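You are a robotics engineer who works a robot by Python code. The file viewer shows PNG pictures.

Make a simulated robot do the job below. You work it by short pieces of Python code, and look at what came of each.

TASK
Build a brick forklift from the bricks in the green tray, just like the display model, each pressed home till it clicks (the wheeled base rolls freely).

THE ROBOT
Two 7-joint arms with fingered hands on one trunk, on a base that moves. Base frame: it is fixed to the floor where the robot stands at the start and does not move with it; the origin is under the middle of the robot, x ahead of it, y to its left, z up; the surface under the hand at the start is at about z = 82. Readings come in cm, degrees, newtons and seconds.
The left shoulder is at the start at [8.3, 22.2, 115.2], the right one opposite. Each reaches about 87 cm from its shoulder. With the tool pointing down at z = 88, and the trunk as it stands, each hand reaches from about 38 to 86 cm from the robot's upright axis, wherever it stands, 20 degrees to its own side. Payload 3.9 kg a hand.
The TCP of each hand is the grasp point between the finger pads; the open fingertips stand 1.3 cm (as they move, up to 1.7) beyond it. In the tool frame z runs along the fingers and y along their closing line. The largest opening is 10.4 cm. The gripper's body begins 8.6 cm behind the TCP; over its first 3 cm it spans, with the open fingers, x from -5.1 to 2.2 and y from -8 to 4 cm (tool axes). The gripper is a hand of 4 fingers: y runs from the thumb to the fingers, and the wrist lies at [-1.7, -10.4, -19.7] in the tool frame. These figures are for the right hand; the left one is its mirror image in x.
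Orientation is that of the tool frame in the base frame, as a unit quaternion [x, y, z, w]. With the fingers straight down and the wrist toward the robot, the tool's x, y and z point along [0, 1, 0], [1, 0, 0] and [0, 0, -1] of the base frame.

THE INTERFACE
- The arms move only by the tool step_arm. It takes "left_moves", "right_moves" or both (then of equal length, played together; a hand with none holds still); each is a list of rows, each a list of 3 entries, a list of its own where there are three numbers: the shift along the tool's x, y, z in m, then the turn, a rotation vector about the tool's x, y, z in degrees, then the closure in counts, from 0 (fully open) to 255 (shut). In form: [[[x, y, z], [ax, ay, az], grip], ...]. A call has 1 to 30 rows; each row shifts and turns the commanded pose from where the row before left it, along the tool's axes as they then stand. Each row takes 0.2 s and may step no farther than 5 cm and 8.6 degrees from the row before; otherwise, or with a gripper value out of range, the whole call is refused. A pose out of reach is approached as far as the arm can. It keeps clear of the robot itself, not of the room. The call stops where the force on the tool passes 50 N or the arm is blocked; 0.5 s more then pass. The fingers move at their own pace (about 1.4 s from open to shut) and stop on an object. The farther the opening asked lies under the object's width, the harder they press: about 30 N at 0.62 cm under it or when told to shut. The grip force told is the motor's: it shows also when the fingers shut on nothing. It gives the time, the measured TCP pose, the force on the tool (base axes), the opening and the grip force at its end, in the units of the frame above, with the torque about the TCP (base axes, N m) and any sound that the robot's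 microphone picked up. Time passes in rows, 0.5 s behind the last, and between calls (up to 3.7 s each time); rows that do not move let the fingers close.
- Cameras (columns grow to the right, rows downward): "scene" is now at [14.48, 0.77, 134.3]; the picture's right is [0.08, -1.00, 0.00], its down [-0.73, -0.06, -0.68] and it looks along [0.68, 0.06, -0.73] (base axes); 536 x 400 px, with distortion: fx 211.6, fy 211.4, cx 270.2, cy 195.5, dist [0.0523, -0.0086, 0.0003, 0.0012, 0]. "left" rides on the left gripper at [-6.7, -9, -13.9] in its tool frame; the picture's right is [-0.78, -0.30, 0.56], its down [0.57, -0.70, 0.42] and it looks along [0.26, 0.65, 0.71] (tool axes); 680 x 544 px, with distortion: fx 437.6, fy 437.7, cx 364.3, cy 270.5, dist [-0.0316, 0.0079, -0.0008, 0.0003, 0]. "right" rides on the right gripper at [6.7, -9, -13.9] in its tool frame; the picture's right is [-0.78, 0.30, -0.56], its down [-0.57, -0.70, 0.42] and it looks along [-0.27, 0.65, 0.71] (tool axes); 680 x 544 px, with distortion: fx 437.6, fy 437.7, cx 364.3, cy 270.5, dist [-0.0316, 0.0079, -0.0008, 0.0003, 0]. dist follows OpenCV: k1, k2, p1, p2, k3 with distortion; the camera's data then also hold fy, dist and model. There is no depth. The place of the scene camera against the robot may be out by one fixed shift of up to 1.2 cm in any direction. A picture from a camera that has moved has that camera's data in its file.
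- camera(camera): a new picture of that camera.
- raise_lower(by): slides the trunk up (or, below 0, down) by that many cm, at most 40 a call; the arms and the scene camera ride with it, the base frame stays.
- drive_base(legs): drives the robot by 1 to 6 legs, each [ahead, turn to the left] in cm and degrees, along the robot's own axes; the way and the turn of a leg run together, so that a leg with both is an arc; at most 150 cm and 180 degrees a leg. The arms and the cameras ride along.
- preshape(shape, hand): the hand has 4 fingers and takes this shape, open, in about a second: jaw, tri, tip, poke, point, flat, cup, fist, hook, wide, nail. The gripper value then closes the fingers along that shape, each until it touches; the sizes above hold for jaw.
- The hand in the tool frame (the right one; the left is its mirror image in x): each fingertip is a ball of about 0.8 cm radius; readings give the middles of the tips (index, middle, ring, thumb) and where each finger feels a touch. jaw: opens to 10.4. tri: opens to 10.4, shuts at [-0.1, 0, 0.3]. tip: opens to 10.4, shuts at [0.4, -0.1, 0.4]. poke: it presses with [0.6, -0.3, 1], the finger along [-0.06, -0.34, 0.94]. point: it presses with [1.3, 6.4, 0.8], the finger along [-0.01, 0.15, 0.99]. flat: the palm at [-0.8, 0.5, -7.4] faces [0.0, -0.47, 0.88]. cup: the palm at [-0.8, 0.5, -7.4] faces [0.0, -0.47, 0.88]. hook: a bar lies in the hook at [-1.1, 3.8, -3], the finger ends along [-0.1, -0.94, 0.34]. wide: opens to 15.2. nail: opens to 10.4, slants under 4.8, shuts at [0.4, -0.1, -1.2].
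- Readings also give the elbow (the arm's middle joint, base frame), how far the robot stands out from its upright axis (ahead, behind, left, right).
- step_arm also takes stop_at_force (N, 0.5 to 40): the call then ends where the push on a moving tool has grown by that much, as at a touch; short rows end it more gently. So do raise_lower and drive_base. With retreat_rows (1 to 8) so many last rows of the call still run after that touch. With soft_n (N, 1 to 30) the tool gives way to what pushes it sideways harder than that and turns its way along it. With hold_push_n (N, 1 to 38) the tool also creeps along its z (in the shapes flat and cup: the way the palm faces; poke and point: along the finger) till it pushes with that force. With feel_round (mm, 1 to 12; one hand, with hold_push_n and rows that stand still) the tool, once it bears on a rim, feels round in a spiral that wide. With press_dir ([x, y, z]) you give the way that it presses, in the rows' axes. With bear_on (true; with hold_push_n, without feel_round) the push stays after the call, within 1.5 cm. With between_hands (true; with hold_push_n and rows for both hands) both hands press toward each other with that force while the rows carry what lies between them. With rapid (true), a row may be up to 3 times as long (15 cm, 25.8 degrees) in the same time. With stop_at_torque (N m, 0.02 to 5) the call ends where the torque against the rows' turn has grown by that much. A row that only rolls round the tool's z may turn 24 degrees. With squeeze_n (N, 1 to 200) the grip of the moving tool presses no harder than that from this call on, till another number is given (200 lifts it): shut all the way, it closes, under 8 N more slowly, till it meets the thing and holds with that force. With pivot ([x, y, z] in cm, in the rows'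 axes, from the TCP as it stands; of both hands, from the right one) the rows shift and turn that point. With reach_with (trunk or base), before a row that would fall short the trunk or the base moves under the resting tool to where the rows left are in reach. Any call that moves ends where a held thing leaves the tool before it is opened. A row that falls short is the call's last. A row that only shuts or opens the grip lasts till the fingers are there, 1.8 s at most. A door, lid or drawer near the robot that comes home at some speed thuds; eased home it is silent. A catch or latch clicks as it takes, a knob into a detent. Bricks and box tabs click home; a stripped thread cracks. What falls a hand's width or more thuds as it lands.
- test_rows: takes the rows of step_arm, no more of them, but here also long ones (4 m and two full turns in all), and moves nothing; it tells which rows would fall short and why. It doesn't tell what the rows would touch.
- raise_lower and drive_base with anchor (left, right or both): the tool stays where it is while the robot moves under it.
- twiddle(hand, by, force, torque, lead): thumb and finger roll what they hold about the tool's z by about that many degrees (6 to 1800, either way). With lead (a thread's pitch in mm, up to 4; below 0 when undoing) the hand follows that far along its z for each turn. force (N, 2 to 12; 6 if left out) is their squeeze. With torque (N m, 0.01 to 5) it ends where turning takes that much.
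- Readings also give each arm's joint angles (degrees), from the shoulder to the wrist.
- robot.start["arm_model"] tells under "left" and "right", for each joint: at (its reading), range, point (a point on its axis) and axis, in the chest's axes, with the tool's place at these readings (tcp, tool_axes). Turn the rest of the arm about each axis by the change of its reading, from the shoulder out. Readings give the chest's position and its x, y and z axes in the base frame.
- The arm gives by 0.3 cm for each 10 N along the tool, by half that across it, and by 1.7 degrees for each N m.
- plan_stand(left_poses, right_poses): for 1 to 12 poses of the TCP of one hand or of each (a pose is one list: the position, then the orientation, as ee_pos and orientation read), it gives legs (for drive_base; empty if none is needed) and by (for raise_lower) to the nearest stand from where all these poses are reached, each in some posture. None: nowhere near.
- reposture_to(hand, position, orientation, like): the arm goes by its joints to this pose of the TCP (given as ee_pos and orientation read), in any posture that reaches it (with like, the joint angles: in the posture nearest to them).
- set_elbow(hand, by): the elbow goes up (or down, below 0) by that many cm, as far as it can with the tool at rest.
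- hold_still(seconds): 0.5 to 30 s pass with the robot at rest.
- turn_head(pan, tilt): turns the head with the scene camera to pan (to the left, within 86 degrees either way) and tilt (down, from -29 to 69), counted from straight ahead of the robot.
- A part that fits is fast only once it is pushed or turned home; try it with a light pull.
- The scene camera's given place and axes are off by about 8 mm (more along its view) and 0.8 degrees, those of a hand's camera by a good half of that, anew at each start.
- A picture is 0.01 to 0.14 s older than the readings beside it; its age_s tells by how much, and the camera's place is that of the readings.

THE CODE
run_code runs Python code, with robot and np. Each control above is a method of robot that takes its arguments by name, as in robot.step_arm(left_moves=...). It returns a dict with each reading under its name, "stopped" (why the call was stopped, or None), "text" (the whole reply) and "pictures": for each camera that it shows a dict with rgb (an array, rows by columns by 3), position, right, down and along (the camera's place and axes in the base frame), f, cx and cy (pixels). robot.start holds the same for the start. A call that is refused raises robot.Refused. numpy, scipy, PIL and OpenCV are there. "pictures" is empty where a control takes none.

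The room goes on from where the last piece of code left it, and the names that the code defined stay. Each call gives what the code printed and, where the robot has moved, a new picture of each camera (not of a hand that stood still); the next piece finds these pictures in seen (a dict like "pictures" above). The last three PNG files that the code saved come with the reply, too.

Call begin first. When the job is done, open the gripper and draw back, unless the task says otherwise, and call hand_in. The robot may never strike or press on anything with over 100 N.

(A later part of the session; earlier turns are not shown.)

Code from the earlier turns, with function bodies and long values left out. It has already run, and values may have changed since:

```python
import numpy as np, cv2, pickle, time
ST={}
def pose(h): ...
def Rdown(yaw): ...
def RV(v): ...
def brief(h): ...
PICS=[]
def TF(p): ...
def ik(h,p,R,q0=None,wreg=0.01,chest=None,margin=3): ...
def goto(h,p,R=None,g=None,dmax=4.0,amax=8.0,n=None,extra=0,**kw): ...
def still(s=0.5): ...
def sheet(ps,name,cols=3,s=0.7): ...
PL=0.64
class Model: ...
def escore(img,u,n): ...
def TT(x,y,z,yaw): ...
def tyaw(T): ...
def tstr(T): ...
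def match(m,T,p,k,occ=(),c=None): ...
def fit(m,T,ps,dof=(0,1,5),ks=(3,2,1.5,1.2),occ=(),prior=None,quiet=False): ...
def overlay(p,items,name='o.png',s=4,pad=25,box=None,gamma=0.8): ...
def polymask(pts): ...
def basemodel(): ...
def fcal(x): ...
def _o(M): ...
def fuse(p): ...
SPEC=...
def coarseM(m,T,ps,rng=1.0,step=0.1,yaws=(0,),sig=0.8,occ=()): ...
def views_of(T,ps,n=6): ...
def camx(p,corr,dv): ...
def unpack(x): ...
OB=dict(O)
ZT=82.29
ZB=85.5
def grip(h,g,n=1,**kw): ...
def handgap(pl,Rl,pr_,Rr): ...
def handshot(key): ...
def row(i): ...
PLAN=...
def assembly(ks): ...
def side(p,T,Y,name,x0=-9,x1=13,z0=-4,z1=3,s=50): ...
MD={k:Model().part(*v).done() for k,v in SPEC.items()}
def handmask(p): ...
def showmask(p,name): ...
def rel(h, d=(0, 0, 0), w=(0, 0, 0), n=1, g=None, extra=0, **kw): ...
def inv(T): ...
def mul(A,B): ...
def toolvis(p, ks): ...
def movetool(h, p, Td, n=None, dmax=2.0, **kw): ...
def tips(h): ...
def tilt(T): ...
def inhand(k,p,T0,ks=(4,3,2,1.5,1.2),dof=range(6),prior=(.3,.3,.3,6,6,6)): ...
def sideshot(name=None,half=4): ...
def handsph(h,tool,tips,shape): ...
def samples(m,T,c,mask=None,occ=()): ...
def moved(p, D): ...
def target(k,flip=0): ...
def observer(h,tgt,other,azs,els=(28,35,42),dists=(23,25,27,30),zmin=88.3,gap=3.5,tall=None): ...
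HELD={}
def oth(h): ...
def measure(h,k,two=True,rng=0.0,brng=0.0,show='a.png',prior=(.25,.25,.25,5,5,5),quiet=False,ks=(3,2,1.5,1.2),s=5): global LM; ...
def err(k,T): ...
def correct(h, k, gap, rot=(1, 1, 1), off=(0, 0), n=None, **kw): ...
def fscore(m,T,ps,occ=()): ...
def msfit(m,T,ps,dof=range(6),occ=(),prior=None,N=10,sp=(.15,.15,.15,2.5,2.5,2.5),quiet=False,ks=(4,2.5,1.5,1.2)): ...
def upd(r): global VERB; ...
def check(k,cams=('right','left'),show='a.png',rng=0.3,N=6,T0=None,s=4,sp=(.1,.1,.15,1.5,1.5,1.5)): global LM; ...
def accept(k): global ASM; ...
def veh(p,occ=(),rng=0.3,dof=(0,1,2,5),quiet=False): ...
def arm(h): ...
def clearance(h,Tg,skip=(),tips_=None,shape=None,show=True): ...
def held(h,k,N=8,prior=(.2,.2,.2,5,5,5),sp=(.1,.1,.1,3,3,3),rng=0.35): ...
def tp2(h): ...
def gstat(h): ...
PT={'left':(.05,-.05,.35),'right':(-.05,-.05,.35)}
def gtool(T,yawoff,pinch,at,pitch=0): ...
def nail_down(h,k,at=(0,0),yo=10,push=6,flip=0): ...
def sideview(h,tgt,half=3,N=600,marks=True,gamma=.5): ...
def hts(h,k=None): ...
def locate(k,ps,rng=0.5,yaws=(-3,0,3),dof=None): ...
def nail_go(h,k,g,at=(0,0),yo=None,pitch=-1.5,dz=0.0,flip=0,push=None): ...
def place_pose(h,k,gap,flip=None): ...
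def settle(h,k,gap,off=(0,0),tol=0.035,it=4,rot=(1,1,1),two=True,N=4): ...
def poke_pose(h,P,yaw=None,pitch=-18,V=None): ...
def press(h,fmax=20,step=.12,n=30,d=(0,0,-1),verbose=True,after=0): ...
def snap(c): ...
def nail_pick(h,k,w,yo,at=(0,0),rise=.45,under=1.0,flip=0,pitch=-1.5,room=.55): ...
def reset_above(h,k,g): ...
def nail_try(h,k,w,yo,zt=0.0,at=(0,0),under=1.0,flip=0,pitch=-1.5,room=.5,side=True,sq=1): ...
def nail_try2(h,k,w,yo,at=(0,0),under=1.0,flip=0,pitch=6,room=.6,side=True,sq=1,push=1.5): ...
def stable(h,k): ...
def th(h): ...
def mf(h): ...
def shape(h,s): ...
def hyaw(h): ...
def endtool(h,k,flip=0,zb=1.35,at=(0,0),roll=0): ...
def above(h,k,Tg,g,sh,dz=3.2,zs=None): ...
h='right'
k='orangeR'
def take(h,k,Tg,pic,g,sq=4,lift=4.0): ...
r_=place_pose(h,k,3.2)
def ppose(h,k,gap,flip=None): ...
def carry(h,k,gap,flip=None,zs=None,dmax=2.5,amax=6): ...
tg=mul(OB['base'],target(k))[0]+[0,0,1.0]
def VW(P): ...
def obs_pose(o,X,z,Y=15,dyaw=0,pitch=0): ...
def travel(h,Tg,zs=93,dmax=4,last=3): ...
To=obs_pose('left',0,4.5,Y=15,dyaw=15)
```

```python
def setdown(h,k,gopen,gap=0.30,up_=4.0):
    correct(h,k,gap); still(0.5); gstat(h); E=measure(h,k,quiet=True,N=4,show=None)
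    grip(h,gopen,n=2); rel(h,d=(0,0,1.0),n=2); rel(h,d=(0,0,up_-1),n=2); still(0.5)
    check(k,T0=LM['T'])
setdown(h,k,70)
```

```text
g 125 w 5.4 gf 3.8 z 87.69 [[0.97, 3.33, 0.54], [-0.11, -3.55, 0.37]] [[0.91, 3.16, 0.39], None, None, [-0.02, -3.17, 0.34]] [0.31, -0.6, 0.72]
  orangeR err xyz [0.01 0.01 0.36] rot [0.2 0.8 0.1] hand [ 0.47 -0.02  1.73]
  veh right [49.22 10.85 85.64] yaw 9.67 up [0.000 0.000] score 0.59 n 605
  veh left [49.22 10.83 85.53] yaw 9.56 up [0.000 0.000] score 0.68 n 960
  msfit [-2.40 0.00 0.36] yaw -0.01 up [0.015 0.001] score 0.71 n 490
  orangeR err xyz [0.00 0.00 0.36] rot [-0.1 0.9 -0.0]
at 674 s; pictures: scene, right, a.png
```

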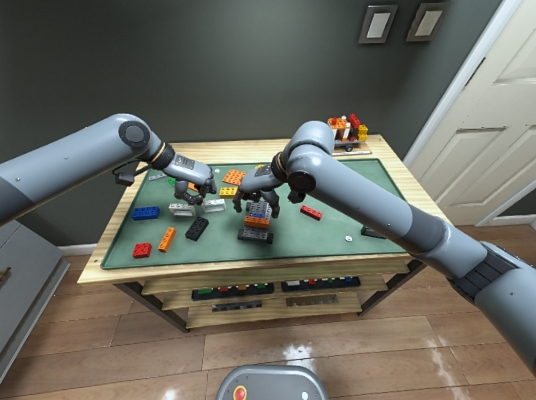

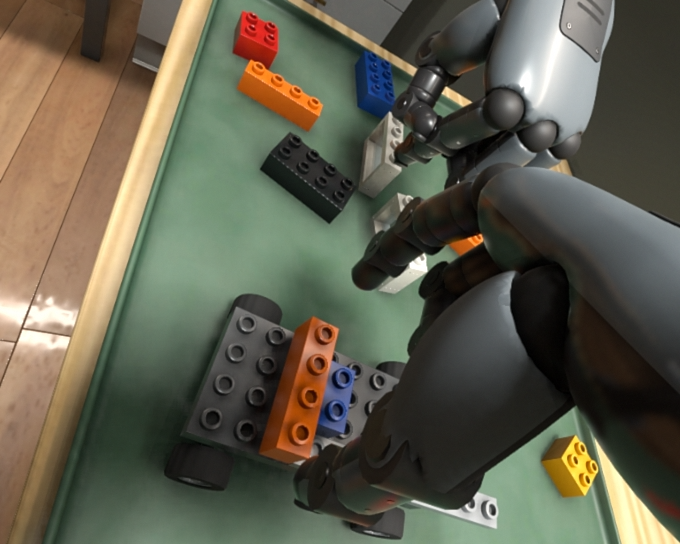

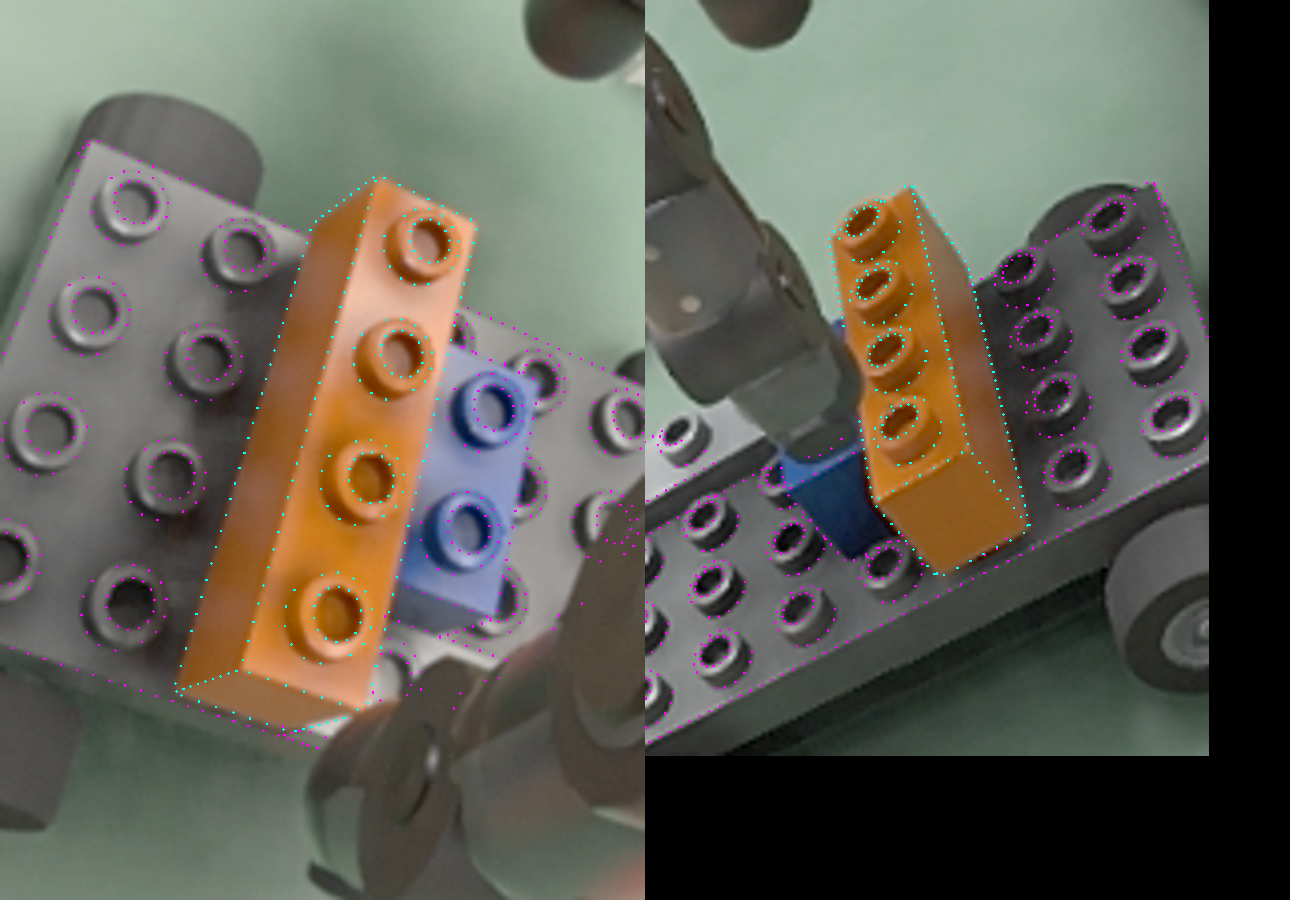

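```python
def topz(k): return (PLAN[k][2]+SPEC[k][3])*PL
def poke_to(h,P,hover=1.2,yaw=None,pitch=-18,occ=()):
    if ST[h+'_shape']!='poke': shape(h,'poke')
    Tg=poke_pose(h,np.asarray(P,float)+[0,0,hover],yaw=yaw,pitch=pitch)
    p,R=pose(h)
    if p[2]<Tg[0][2]+0.5: rel(h,d=(0,0,Tg[0][2]+0.8-p[2]),n=2); p,R=pose(h)
    goto(h,np.r_[Tg[0][:2],p[2]],Tg[1],dmax=3); goto(h,Tg[0],Tg[1],dmax=1.5); still(0.5)
    pic=snap(h); V=veh(pic,occ=occ,rng=0.3); V=(np.r_[V[0][:2],ZB],V[1])
    movetool(h,pic,poke_pose(h,np.asarray(P,float)+[0,0,0.15],yaw=yaw,pitch=pitch,V=V),dmax=0.6); still(0.5); brief(h)
def occ_of(k): return [(MD[k],mul(OB['base'],LM['T']))]
poke_to(h,(PLAN[k][0],0,topz(k)+0.36+0.33),occ=occ_of(k))
ok=press(h,fmax=24,step=0.15); print(ok)
```

```text
veh right [49.17 10.79 85.57] yaw 9.49 up [0.000 0.000] score 0.61 n 593
right t 679.8 p [47.4  10.34 89.5 ] yaw 89.8 z [-0.006, 0.308, -0.951] F [-0.1, -0.3, 0.3] M [-0.01, -0.04, -0.01] w 0.0 gf 0.0 stop None
   >> ['heard: click']
   press 89.26:0.4 89.22:1.6 89.11:4.7 89.11:6.7 89.04:7.3 89.05:8.6 89.01:9.4 88.99:11.6(-0.5,2.3) 88.99:13.6(-0.4,1.9) 89.03:16.4(-0.7,2.3) CLICK
1
at 691 s; pictures: scene, right
```

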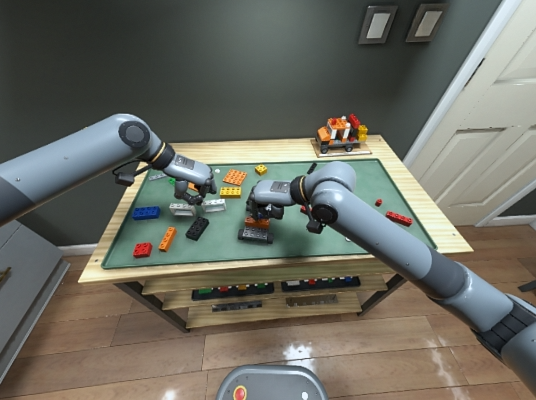

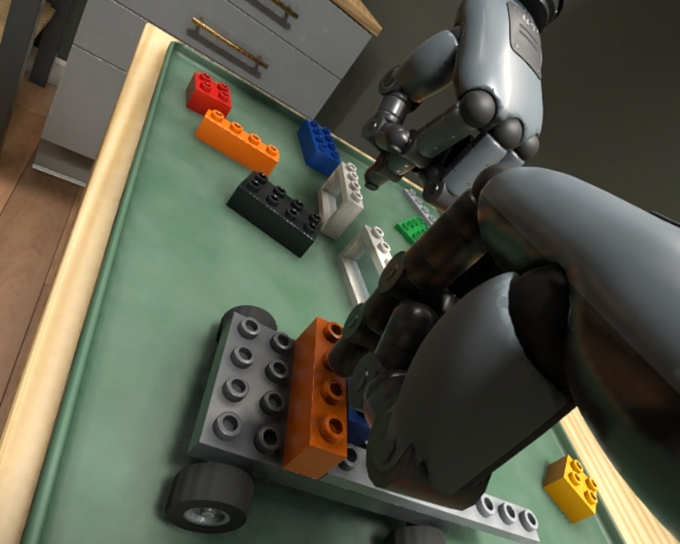

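```python
def unpress(h,up_=4):
    rel(h,d=(0,0,0.6),n=3); rel(h,d=(0,0,up_-0.6),n=3); still(0.5)
unpress(h); check(k,T0=target(k))
```

```text
veh right [49.13 10.74 85.54] yaw 9.88 up [0.000 0.000] score 0.67 n 822
  veh left [49.13 10.74 85.55] yaw 9.89 up [0.000 0.000] score 0.69 n 1082
  msfit [-2.39 0.00 0.00] yaw 0.11 up [-0.007 -0.000] score 0.70 n 502
  orangeR err xyz [0.01 0.00 0.00] rot [0.0 -0.4 0.1]
at 694 s; pictures: scene, right, a.png
```

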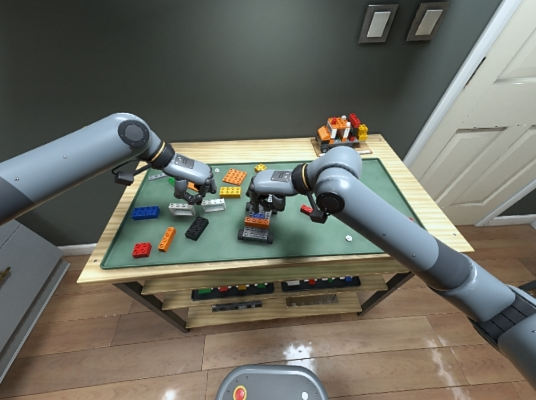

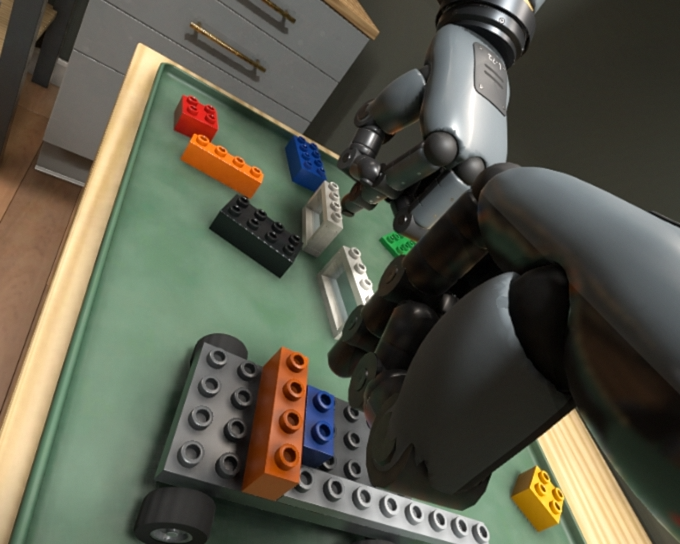

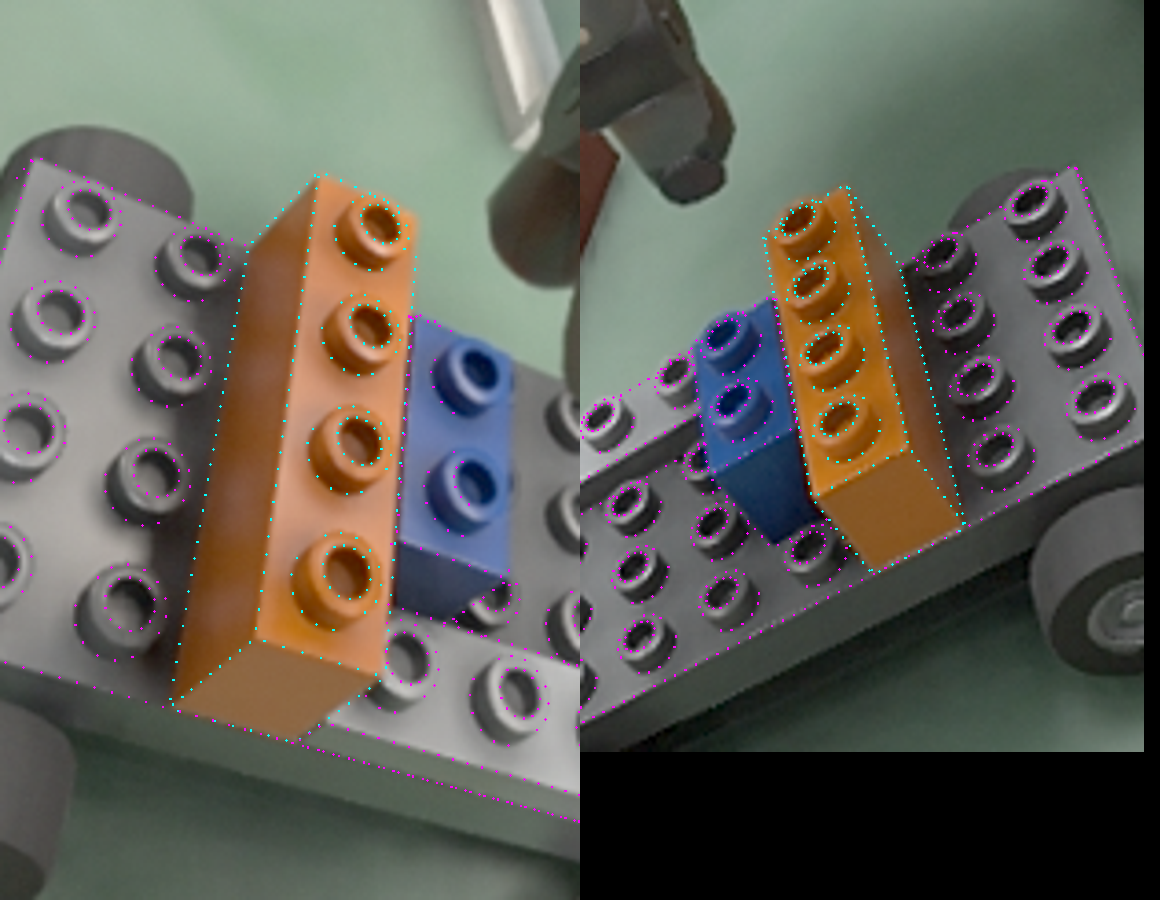

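```python
accept('orangeR')
travel('right',obs_pose('right',-2,4.5,Y=16,dyaw=-15))
h='left';k='black24'
Tg=endtool(h,k,flip=1); print(Tg[0],ik(h,*Tg))
pic=above(h,k,Tg,72,'tip',dz=4.5,zs=93); tips(h)
clearance(h,endtool(h,k,flip=1),skip=(k,))
```

```text
done: ['blue12', 'forkC', 'orangeR']
[41.89 26.86 84.  ] (array([ -2.61,  49.86, -19.26, 134.76,  27.3 , -72.77,  32.84]), np.float64(0.07442210447526329))
   black24 [41.92 26.34 82.22] yaw 87.76 up [0.000 0.000] score 0.67 n 369
left t 703.4 p [42.   26.79 88.26] yaw 5.4 z [-0.007, -0.002, -1.0] F [0.1, 0.1, -1.3] M [0.0, 0.02, 0.04] w 7.42 gf 0.1 stop None
   tips [[-1.09, 4.45, 0.37], [1.13, -0.45, -4.63], [2.94, -0.84, -5.42], [0.0, -4.61, 0.29]]
   clear [(-0.67, 'winB'), (-0.08, 'winA'), (2.19, 'rim')]
at 703 s; pictures: scene, right, left, a.png
```

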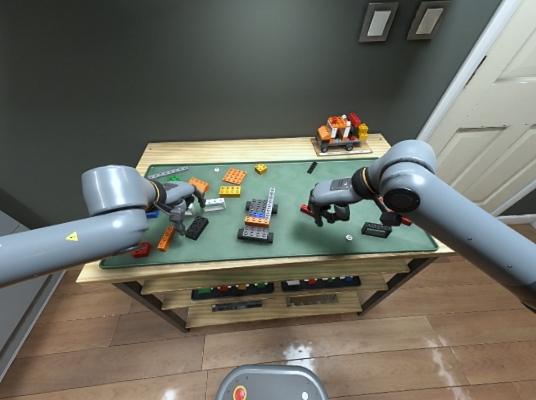

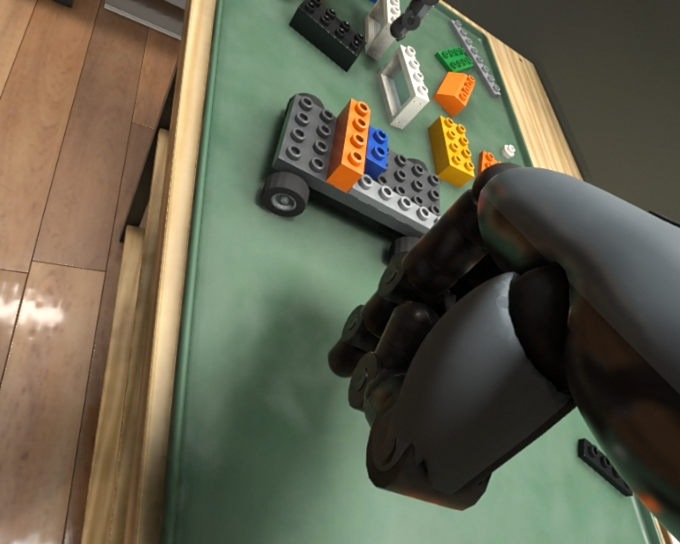

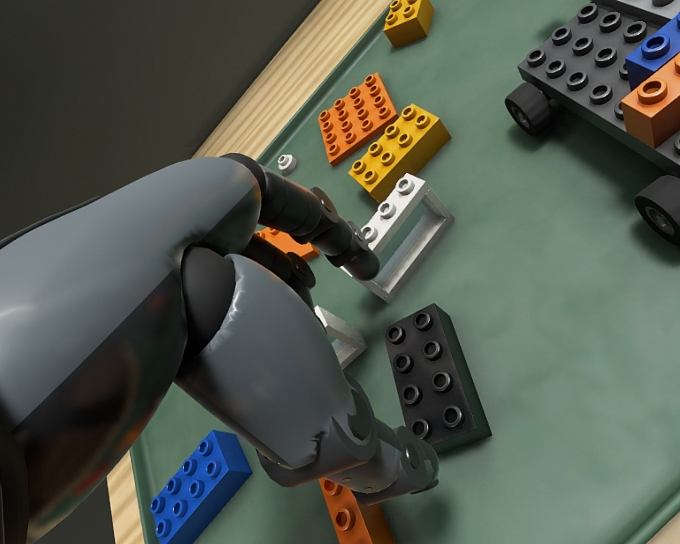

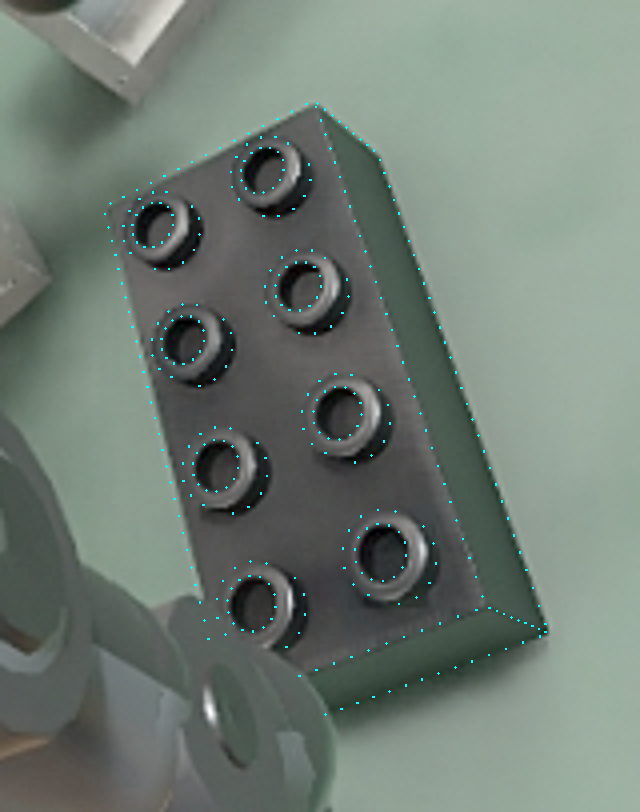

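```python
tri_t=[[-0.91, 2.95, 0.38], [1.11, 3.04, 0.41], [2.98, -0.72, -5.27], [0.05, -3.19, 0.33]]
for yo in (180,0):
    Tg=gtool(OB[k],yo,PT[h],(0,0,1.4)); print(yo,ik(h,*Tg)); clearance(h,Tg,skip=(k,),tips_=tri_t,shape='tri')
save=OB[k]
for pos,yw in (((41.5,21),60),((41,21),45),((41,22),50),((41,22),30)):
    OB[k]=TT(pos[0],pos[1],ZT,yw); print(pos,yw,TF(OB[k][0])); clearance(h,endtool(h,k,flip=1),skip=(k,)); clearance(h,gtool(OB[k],180,PT[h],(0,0,1.4)),skip=(k,),tips_=tri_t,shape='tri')
OB[k]=save
```

```text
180 (array([ 26.3 ,  58.93, -24.92, 108.1 , 100.6 , -88.49, -69.81]), np.float64(0.07933021204794716))
   clear [(1.63, 'orangeL'), (2.04, 'winA'), (2.51, 'winB')]
0 (array([  50.86,   62.45,  -71.34,  128.66,   45.81, -112.  ,  144.69]), np.float64(0.10724256283802777))
   clear [(0.98, 'orangeL'), (1.09, 'winA'), (4.01, 'winB')]
(41.5, 21) 60 [46.21  5.3  82.29]
   clear [(1.28, 'rim'), (2.13, 'base'), (2.8, 'winB')]
   clear [(1.22, 'rim'), (1.82, 'base'), (3.43, '*orangeR')]
(41, 21) 45 [45.74  5.47 82.29]
   clear [(1.18, 'base'), (1.87, 'rim'), (2.12, '*orangeR')]
   clear [(0.49, 'rim'), (2.1, 'base'), (3.8, 'winB')]
(41, 22) 50 [46.09  6.41 82.29]
   clear [(1.84, 'rim'), (2.43, 'base'), (2.89, 'winB')]
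   clear [(0.9, 'rim'), (2.83, 'base'), (3.46, 'winB')]
(41, 22) 30 [46.09  6.41 82.29]
   clear [(1.4, 'base'), (2.38, '*orangeR'), (3.42, 'rim')]
   clear [(0.82, 'rim'), (3.15, 'winB'), (3.59, 'base')]
at 703 s; pictures: none, as the robot has not moved
```

```python
save=OB[k]
for pos,yw in (((41.8,22),70),((41.8,22.5),65),((41.5,22),78)):
    OB[k]=TT(pos[0],pos[1],ZT,yw); print(pos,yw,TF(OB[k][0])); clearance(h,endtool(h,k,flip=1),skip=(k,)); T_=gtool(OB[k],180,PT[h],(0,0,1.4)); clearance(h,T_,skip=(k,),tips_=tri_t,shape='tri'); print(ik(h,*T_,q0=[26.3,58.93,-24.92,108.1,100.6,-88.49,-69.81]))
OB[k]=save
Tg=gtool(OB[k],180,PT[h],(0,0,1.45))
pic=above(h,k,Tg,145,'tri',dz=4.5,zs=92)
```

```text
(41.8, 22) 70 [46.84  6.13 82.29]
   clear [(1.33, 'rim'), (2.1, 'winB'), (3.89, 'base')]
   clear [(2.14, 'rim'), (2.4, 'base'), (3.38, 'winA')]
(array([ 32.81,  53.29, -31.09, 107.33, 100.89, -96.41, -78.  ]), np.float64(0.007224580846361617))
(41.8, 22.5) 65 [47.01  6.6  82.29]
   clear [(1.78, 'rim'), (1.85, 'winB'), (3.72, 'winA')]
   clear [(2.16, 'rim'), (2.9, 'winA'), (3.04, 'base')]
(array([ 34.31,  52.59, -31.92, 105.5 , 101.4 , -99.49, -82.33]), np.float64(0.010038745393174465))
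(41.5, 22) 78 [46.55  6.24 82.29]
   clear [(0.66, 'rim'), (2.14, 'winB'), (3.63, 'winA')]
   clear [(2.16, 'rim'), (2.26, 'base'), (3.78, 'winA')]
(array([ 29.63,  55.29, -29.14, 110.38, 100.08, -91.69, -71.86]), np.float64(0.0027985109520167434))
   black24 [41.95 26.20 82.27] yaw 87.78 up [0.000 0.000] score 0.72 n 296
left t 711.8 p [41.9  26.26 88.65] yaw -92.3 z [0.0, 0.002, -1.0] F [0.1, 0.0, -0.4] M [0.0, -0.02, 0.0] w 4.47 gf 0.2 stop None
at 712 s; pictures: scene, left, a.png
```

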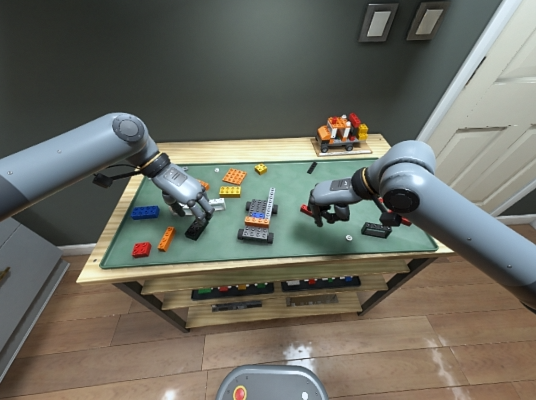

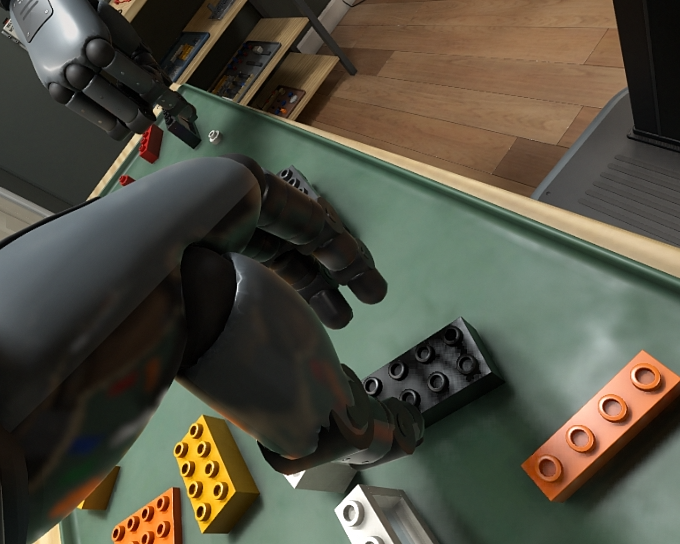

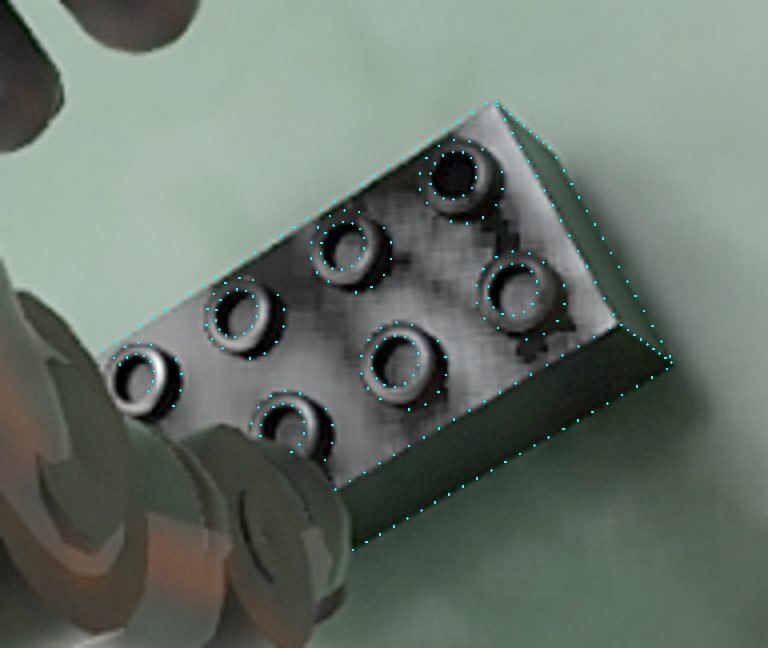

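```python
ok=take(h,k,gtool(OB[k],180,PT[h],(0,0,1.45)),pic,200,sq=4,lift=1.2)
if ok:
    Tn=TT(41.8,22.4,ZT,68); Td=mul(Tn,inv(HELD[h]))
    goto(h,Td[0]+[0,0,1.0],Td[1],dmax=1.5,amax=5); goto(h,Td[0]+[0,0,0.03],Td[1],dmax=0.5,stop_at_force=3); gstat(h)
    grip(h,145,n=2); rel(h,d=(0,0,4.5),n=3); OB[k]=Tn
    pic=above(h,k,endtool(h,k,flip=1),68,'tip',dz=4.0,zs=91)
    clearance(h,endtool(h,k,flip=1),skip=(k,))
```

```text
heights [1.3  1.34 7.03 1.37]
   g 200 w 2.61 gf 4.3 z 84.23 [[-0.83, 1.94, 0.41], [1.05, 1.94, 0.4], [0.06, -2.09, 0.36]] None [-0.16, -1.27, 5.0]
   g 200 w 2.09 gf 3.2 z 85.35 [[-0.79, 1.84, 0.43], [1.16, 1.68, 0.3], [-0.01, -1.63, 0.26]] [None, None, None, [0.45, -1.72, 1.1]] [0.19, 0.16, 2.65]
  msfit [42.01 25.89 83.56] yaw 88.49 up [0.014 0.034] score 0.24 n 184
   in hand [0.27 0.3  1.9 ] tilt 0.8 1.9 w 2.09 3.2
   >> ['stopped in row 4 (left hand): the held thing left the tool; the commanded pose is now the measured one']
   >> ["stopped in row 6 (left hand): the force on the tool changed by as much as was asked; the commanded pose now lies on the row's line, as far along as the tool got"]
   g 200 w 2.49 gf 0.0 z 85.25 [[-0.74, 1.88, 0.45], [1.16, 1.97, 0.36], [0.01, -2.1, 0.16]] None None
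   black24 [41.51 24.14 82.18] yaw 75.03 up [0.000 0.000] score 0.69 n 308
left t 731.7 p [42.1  22.9  87.95] yaw -14.2 z [-0.0, -0.003, -1.0] F [-0.5, 0.3, 0.5] M [0.01, -0.02, 0.01] w 7.85 gf 0.0 stop None
   clear [(1.35, 'winB'), (1.49, 'rim'), (1.66, 'winA')]
at 732 s; pictures: scene, left, a.png
```

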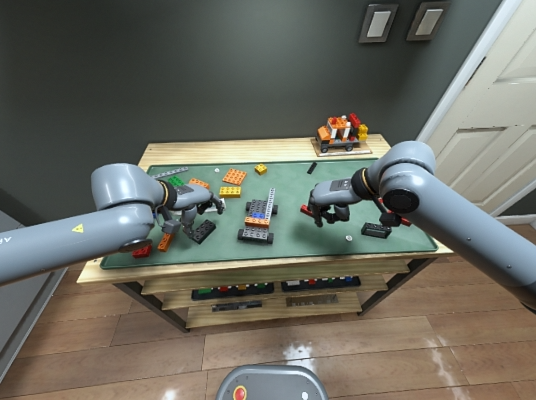

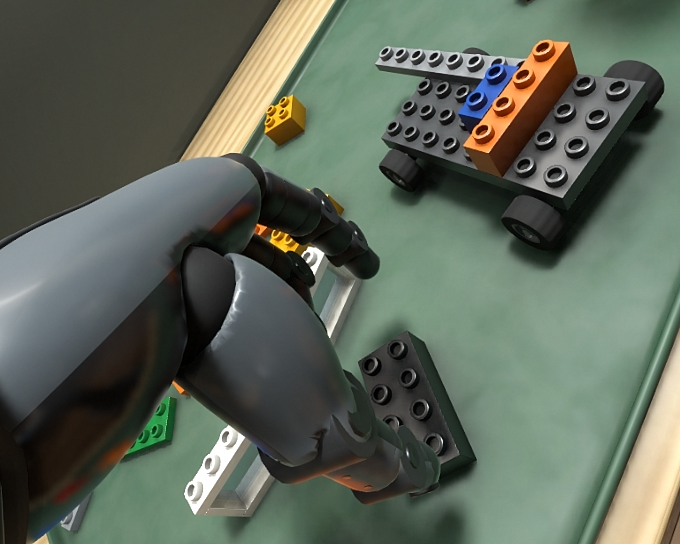

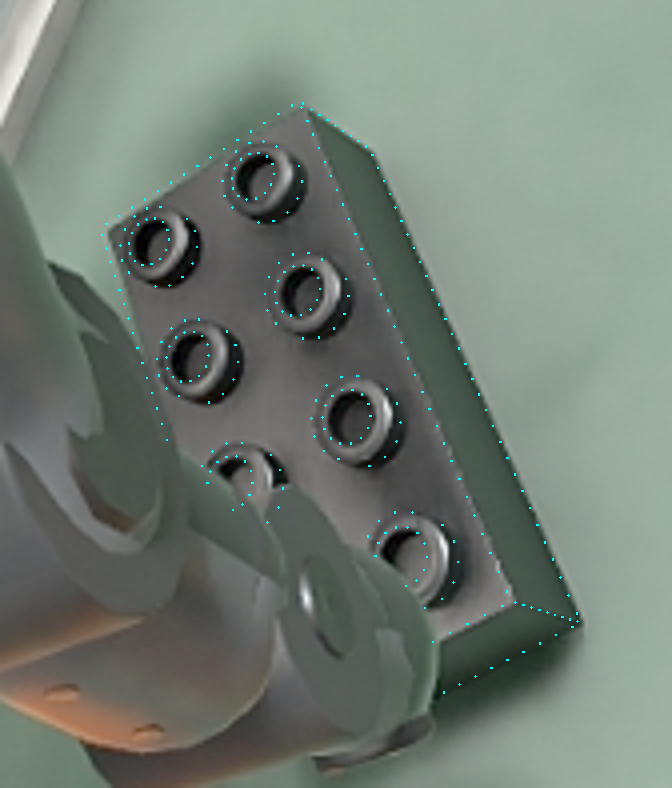

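```python
Tg=endtool(h,k,flip=1)
movetool(h,pic,(Tg[0]+[0,0,3],Tg[1])); still(0.5); pic=snap(h); OB[k]=locate(k,[pic]); 
ok=take(h,k,endtool(h,k,flip=1),pic,125,sq=4,lift=3)
```

```text
black24 [41.52 24.23 82.25] yaw 74.97 up [0.000 0.000] score 0.72 n 371
   heights [1.36 6.26 7.21 1.45]
   g 125 w 5.8 gf 3.9 z 84.05 [[-0.96, 3.52, 0.43], [0.14, -3.65, 0.25]] [[-0.86, 3.1, 0.53], None, None, [-0.02, -3.15, 0.3]] [-0.32, -1.15, 3.44]
   g 125 w 5.39 gf 3.3 z 86.93 [[-0.99, 3.4, 0.42], [0.09, -3.52, 0.28]] [[-0.91, 3.07, 0.37], None, None, [0.03, -3.19, 0.31]] [-0.19, 0.41, -0.24]
  msfit [41.58 24.32 84.91] yaw 74.13 up [0.006 -0.009] score 0.72 n 311
   in hand [-0.41  0.06  2.07] tilt 0.3 -0.5 w 5.39 3.3
at 740 s; pictures: scene, left
```

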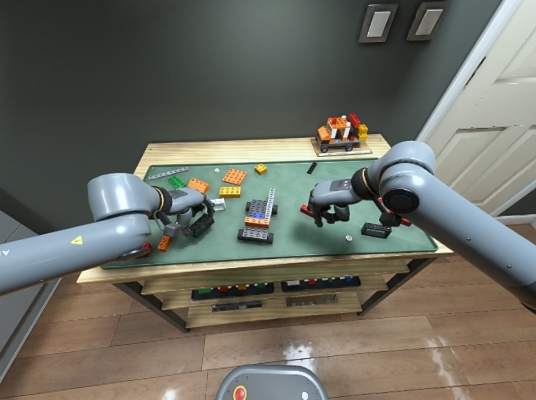

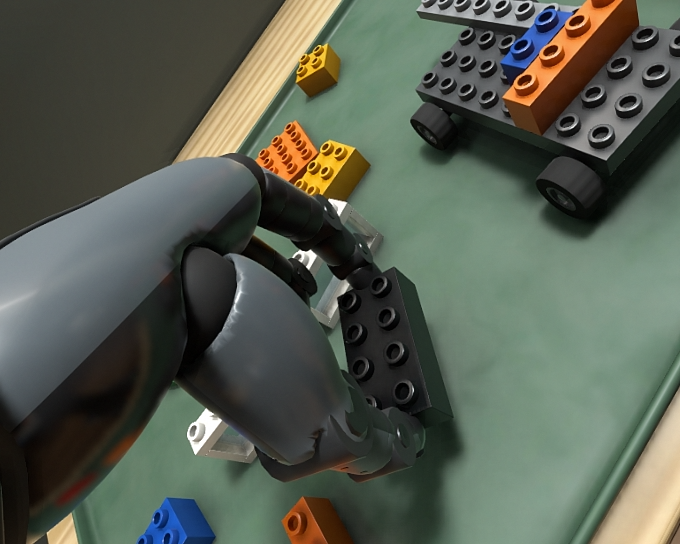

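```python
still(4); held(h,k); gstat(h)
```

```text
msfit [41.55 24.28 84.87] yaw 74.59 up [0.002 -0.003] score 0.69 n 307
   in hand [-0.44  0.04  2.1 ] tilt 0.1 -0.2 w 5.39 4.2
   g 125 w 5.39 gf 4.2 z 86.92 [[-0.99, 3.4, 0.42], [-0.07, -3.39, 0.33]] [[-0.95, 3.12, 0.37], None, None, [-0.02, -3.22, 0.3]] [-0.04, 0.0, -0.02]
at 744 s; pictures: scene
```

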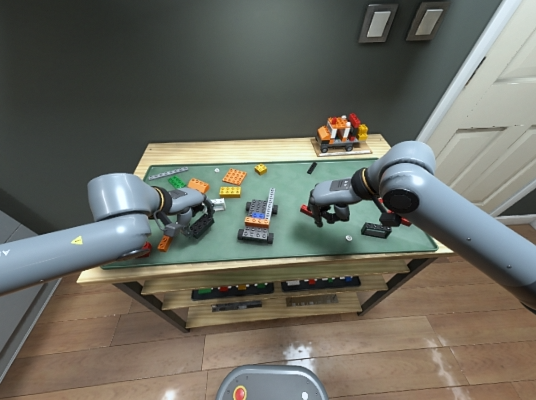

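```python
T=mul(pose(h),HELD[h]); Tn=TT(41.7,23.0,ZT,70); Td=mul(Tn,inv(HELD[h]))
goto(h,Td[0]+[0,0,0.6],Td[1],dmax=1.0,amax=4); goto(h,Td[0]+[0,0,0.0],Td[1],dmax=0.4,stop_at_force=3); gstat(h)
grip(h,75,n=2); OB[k]=Tn; still(0.5); pic=snap(h); OB[k]=locate(k,[pic])
def take(h,k,Tg,pic,g,sq=2,lift=4.0):
    movetool(h,pic,Tg,dmax=1.2,stop_at_force=4); 
    if ST['stopped']: print('STOP',ST['stopped']); brief(h); return False
    still(0.5); print('   heights',th(h),ST[h+'_mean force'])
    HELD[h]=mul(inv(pose(h)),OB[k]); z0=HELD[h][0][2]
    grip(h,g,squeeze_n=sq); grip(h,g,n=3); gstat(h)
    rel(h,d=(0,0,0.8),n=2); rel(h,d=(0,0,lift-0.8),n=3); still(0.5); gstat(h)
    held(h,k); s=fscore(MD[k],mul(PICS[-1]['tool'],HELD[h]),[PICS[-1]])[0]
    print('   slid %.2f'%(HELD[h][0][2]-z0)); return s>0.42 and ST[h+'_grasp_force']>0.4
ok=take(h,k,endtool(h,k,flip=1,zb=1.2),pic,112,sq=2,lift=3); print(ok)
```

```text
g 125 w 5.43 gf 3.2 z 84.55 [[-0.99, 3.48, 0.39], [-0.07, -3.39, 0.33]] [[-0.9, 3.17, 0.43], None, None, [0.03, -3.07, 0.25]] None
   black24 [41.68 23.05 82.28] yaw 69.42 up [0.000 0.000] score 0.66 n 355
   heights [1.06 6.09 6.88 1.17] [-0.05, 0.15, -0.07]
   g 112 w 5.89 gf 2.2 z 83.99 [[-0.99, 3.64, 0.41], [0.01, -3.9, 0.29]] None [-0.24, -0.54, 1.73]
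   >> ['stopped in row 3 (left hand): the held thing left the tool; the commanded pose is now the measured one']
   g 112 w 5.73 gf 0.0 z 86.07 [[-0.99, 3.64, 0.41], [-0.08, -3.78, 0.25]] None [0.21, -0.18, -0.11]
  msfit [42.15 23.30 84.78] yaw 68.29 up [-0.027 0.092] score 0.18 n 304
   in hand [-0.18  0.33  1.37] tilt -1.5 5.3 w 5.73 0.0
   slid -0.09
False
at 754 s; pictures: scene, left
```

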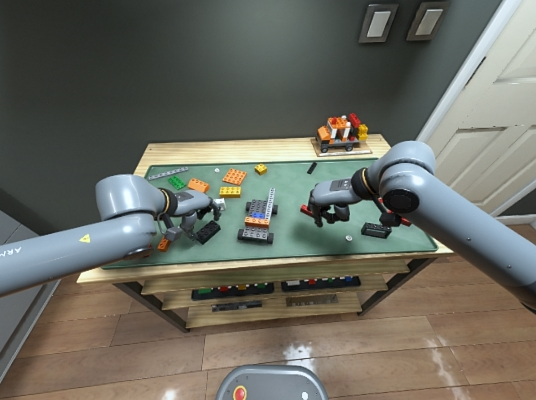

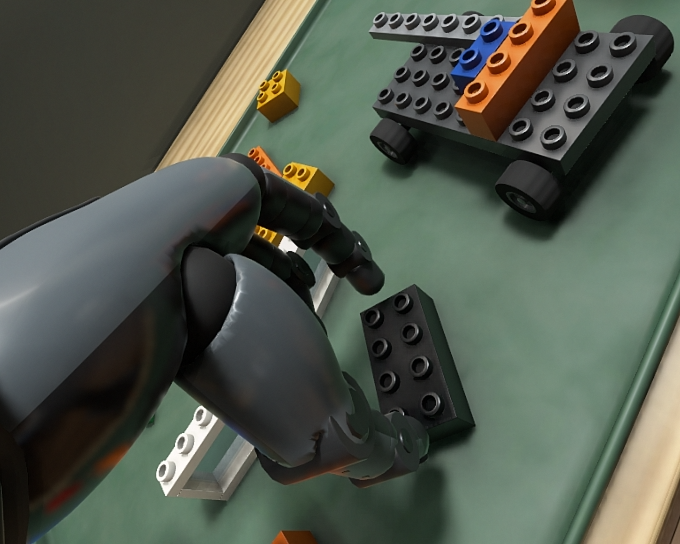

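```python
grip(h,75,n=2); still(0.5); pic=snap(h); OB[k]=locate(k,[pic])
Tg=endtool(h,k,flip=1,zb=1.3); movetool(h,pic,Tg,dmax=1.0,stop_at_force=4); still(0.5)
def probe(h,k,T,tag=''):
    pic=snap(h); T=msfit(MD[k],T,[pic],quiet=True,N=4,prior=(.3,.3,.3,5,5,5)); s=fscore(MD[k],T,[pic])[0]
    tp=(np.array(ST[h+'_fingertips'])@pose(h)[1].T+pose(h)[0]-T[0])@T[1]
    print(tag,'tcp %.2f'%(pose(h)[0][2]-ZT),'part z %.2f'%(T[0][2]-ZT),'up',T[1][:2,2].round(3),'s %.2f'%s,'idx',tp[0].round(2),'th',tp[3].round(2),'F',ST[h+'_mean force'],'gf',ST[h+'_grasp_force'])
    return T
T=probe(h,k,OB[k],'open')
grip(h,125,squeeze_n=3); grip(h,125,n=3); T=probe(h,k,T,'closed')
for i in range(6):
    rel(h,d=(0,0,0.15),extra=3); T=probe(h,k,T,'up%d'%i)
```

```text
black24 [41.72 23.07 82.28] yaw 69.50 up [0.000 0.000] score 0.71 n 369
open tcp 1.62 part z -0.02 up [-0. -0.] s 0.67 idx [ 0.02 -4.47  1.29] th [-0.06  4.58  1.34] F [0.06, 0.24, 0.33] gf 0.0
closed tcp 1.74 part z -0.02 up [-0.   -0.01] s 0.68 idx [-0.07 -3.52  1.27] th [-0.1   3.71  1.43] F [-0.38, -0.48, 3.5] gf 3.4
up0 tcp 1.90 part z 0.03 up [-0.01 -0.01] s 0.67 idx [-0.11 -3.55  1.37] th [-0.01  3.78  1.55] F [-0.33, -0.53, 3.36] gf 3.1
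up1 tcp 2.01 part z -0.05 up [-0. -0.] s 0.69 idx [-0.09 -3.4   1.56] th [0.01 3.92 1.75] F [-0.29, -1.22, 3.58] gf 2.8
up2 tcp 2.05 part z -0.11 up [-0.01 -0.  ] s 0.69 idx [-0.02 -3.46  1.66] th [0.07 3.86 1.86] F [-0.32, -1.06, 3.43] gf 3.0
up3 tcp 2.26 part z -0.07 up [-0. -0.] s 0.68 idx [ 0.03 -3.45  1.83] th [0.1  3.88 2.02] F [0.21, -1.18, 3.15] gf 3.0
up4 tcp 2.78 part z -0.00 up [-0. -0.] s 0.71 idx [-0.16 -3.41  2.44] th [-0.03  3.09  2.48] F [0.32, -0.46, 9.39] gf 1.1
up5 tcp 2.75 part z -0.06 up [ 0. -0.] s 0.70 idx [-0.07 -3.52  2.43] th [0.02 3.45 2.56] F [0.18, -0.39, 8.52] gf 0.8
at 766 s; pictures: scene, left
```

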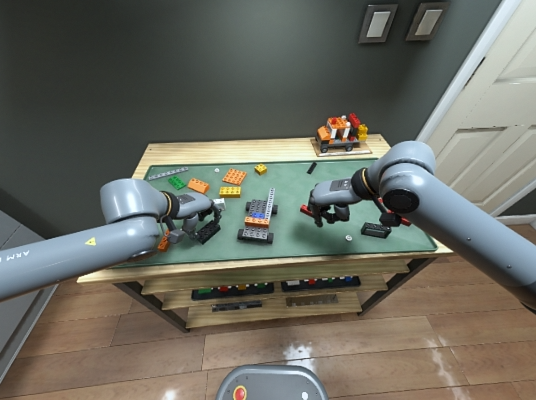

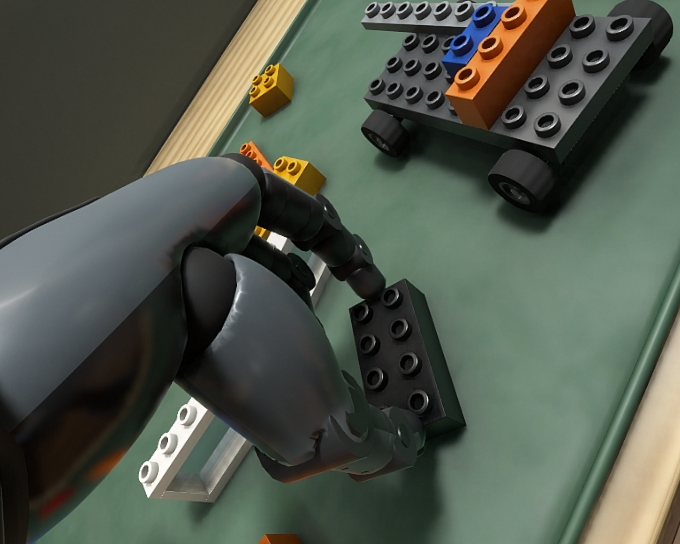

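```python
rel(h,d=(0,0,0.6),n=2); grip(h,72,n=2); still(0.5); pic=snap(h); OB[k]=locate(k,[pic])
def take(h,k,Tg,pic,g,sq=4,lift=3.0,rows=3):
    movetool(h,pic,Tg,dmax=1.2,stop_at_force=4); 
    if ST['stopped']: print('STOP',ST['stopped']); brief(h); return False
    still(0.5); print('   heights',th(h),ST[h+'_mean force'])
    HELD[h]=mul(inv(pose(h)),OB[k]); z0=HELD[h][0][2]
    grip(h,g,squeeze_n=sq); print('   closed',ST[h+'_wrist_force'],ST[h+'_grasp_force'],th(h))
    rel(h,d=(0,0,lift),n=rows); still(0.5); gstat(h)
    held(h,k); s=fscore(MD[k],mul(PICS[-1]['tool'],HELD[h]),[PICS[-1]])[0]
    print('   slid %.2f'%(HELD[h][0][2]-z0)); return s>0.42 and ST[h+'_grasp_force']>0.4
ok=take(h,k,endtool(h,k,flip=1,zb=1.2),pic,125,sq=4,lift=3,rows=2); print(ok)
```

```text
black24 [41.70 22.98 82.21] yaw 69.19 up [0.000 0.000] score 0.69 n 360
   heights [1.19 6.07 6.9  1.27] [-0.32, 0.08, 0.36]
   closed [0.1, -1.9, 4.4] 4.5 [1.26 6.22 6.96 1.3 ]
   >> ['stopped in row 2 (left hand): the held thing left the tool; the commanded pose is now the measured one']
   g 125 w 5.17 gf 0.0 z 86.79 [[-0.98, 3.31, 0.4], [0.01, -3.6, 0.29]] None [-0.14, -0.36, -0.35]
  msfit [41.39 23.49 85.56] yaw 72.03 up [-0.033 -0.035] score 0.17 n 288
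   in hand [-0.13 -0.51  1.21] tilt -1.9 -2.0 w 5.17 0.0
   slid -0.34
False
at 772 s; pictures: scene, left
```

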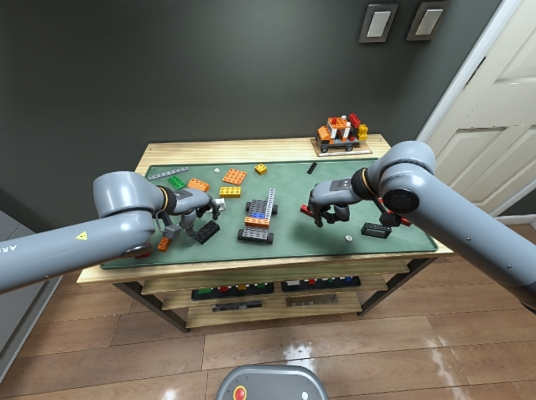

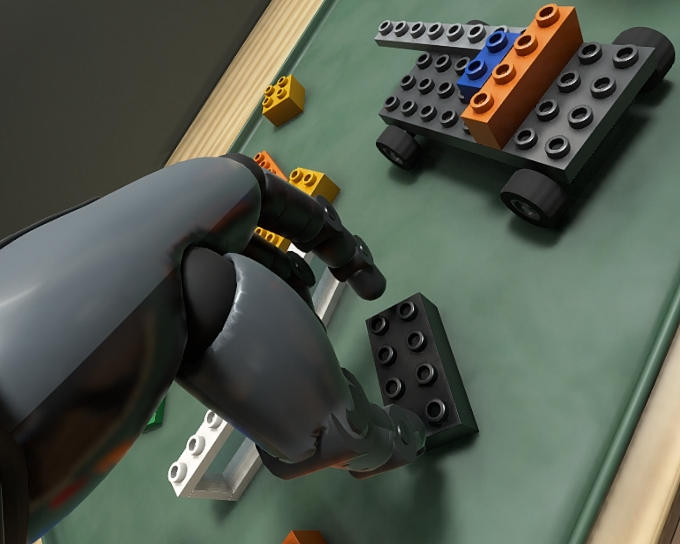

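```python
grip(h,72,n=1); still(0.5); pic=snap(h); OB[k]=locate(k,[pic])
Tg=endtool(h,k,flip=1,zb=1.45)
ob=observer('right',OB[k][0]+[0,0,1.2],Tg,azs=(55,45,65,75),els=(15,20,25,30),dists=(20,23,26,30),zmin=87,tall=((-6.6,-4.6,-4),(11.3,4.6,2.4)))
print(ob)
```

```text
black24 [41.73 23.18 82.26] yaw 69.37 up [0.000 0.000] score 0.71 n 366
observer (30, 30, 45, (560, 270), -60) [45.08 -4.75 95.19] [  9.  24. -50. 137.   1. -53.  -3.]
(array([43.93, 11.18, 95.19]), array([[-0.87,  0.04,  0.5 ],
       [ 0.28,  0.87,  0.42],
       [-0.42,  0.5 , -0.76]]))
at 773 s; pictures: scene, left
```

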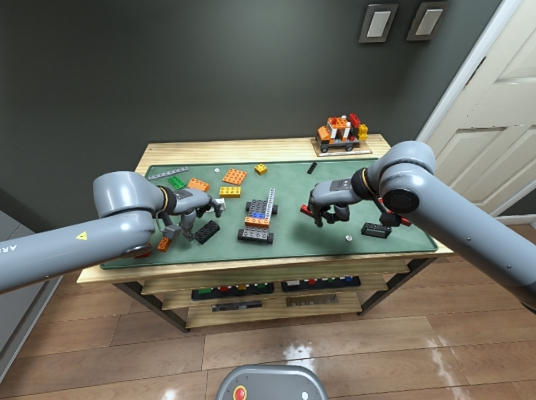

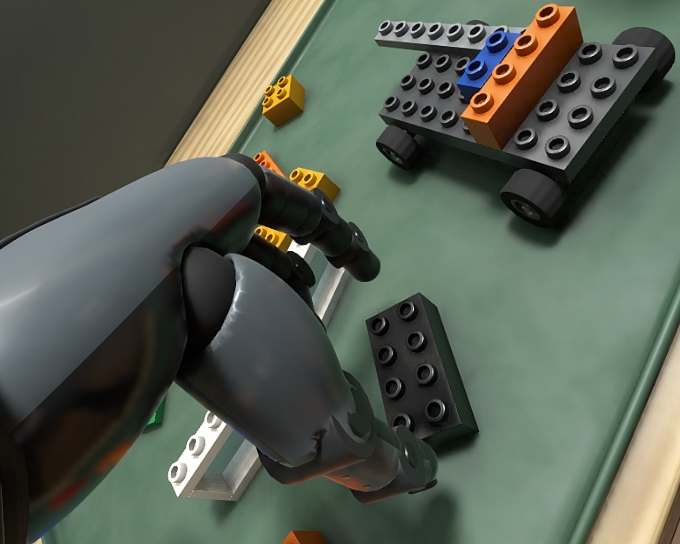

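```python
movetool(h,pic,Tg,dmax=1.0,stop_at_force=4)
travel('right',ob,zs=96); still(0.5)
tgt=OB[k][0]+[0,0,1.5]
im1=sideview('right',tgt,half=6.5,N=800)
print(th(h))
for g in (100,108,116):
    grip(h,g,squeeze_n=4); grip(h,g,n=3); gstat(h); print(th(h))
im2=sideview('right',tgt,half=6.5,N=800)
sheet([im1,im2],'b.png',2,1)
```

```text
[1.39 6.32 7.07 1.36]
   g 100 w 6.28 gf 0.2 z 84.01 [[-1.04, 3.74, 0.45], [0.08, -4.01, 0.31]] None [-0.41, -0.08, 1.48]
[1.27 6.57 7.28 1.41]
   g 108 w 5.89 gf 2.2 z 84.04 [[-0.97, 3.59, 0.37], [-0.04, -3.86, 0.14]] None [-0.42, -0.72, 2.18]
[1.39 6.67 7.47 1.6 ]
   g 116 w 5.75 gf 2.1 z 84.18 [[-1.07, 3.46, 0.51], [0.06, -3.75, 0.3]] None [0.04, -1.15, 3.8]
[1.39 7.03 7.9  1.58]
at 785 s; pictures: scene, right, left, b.png
```

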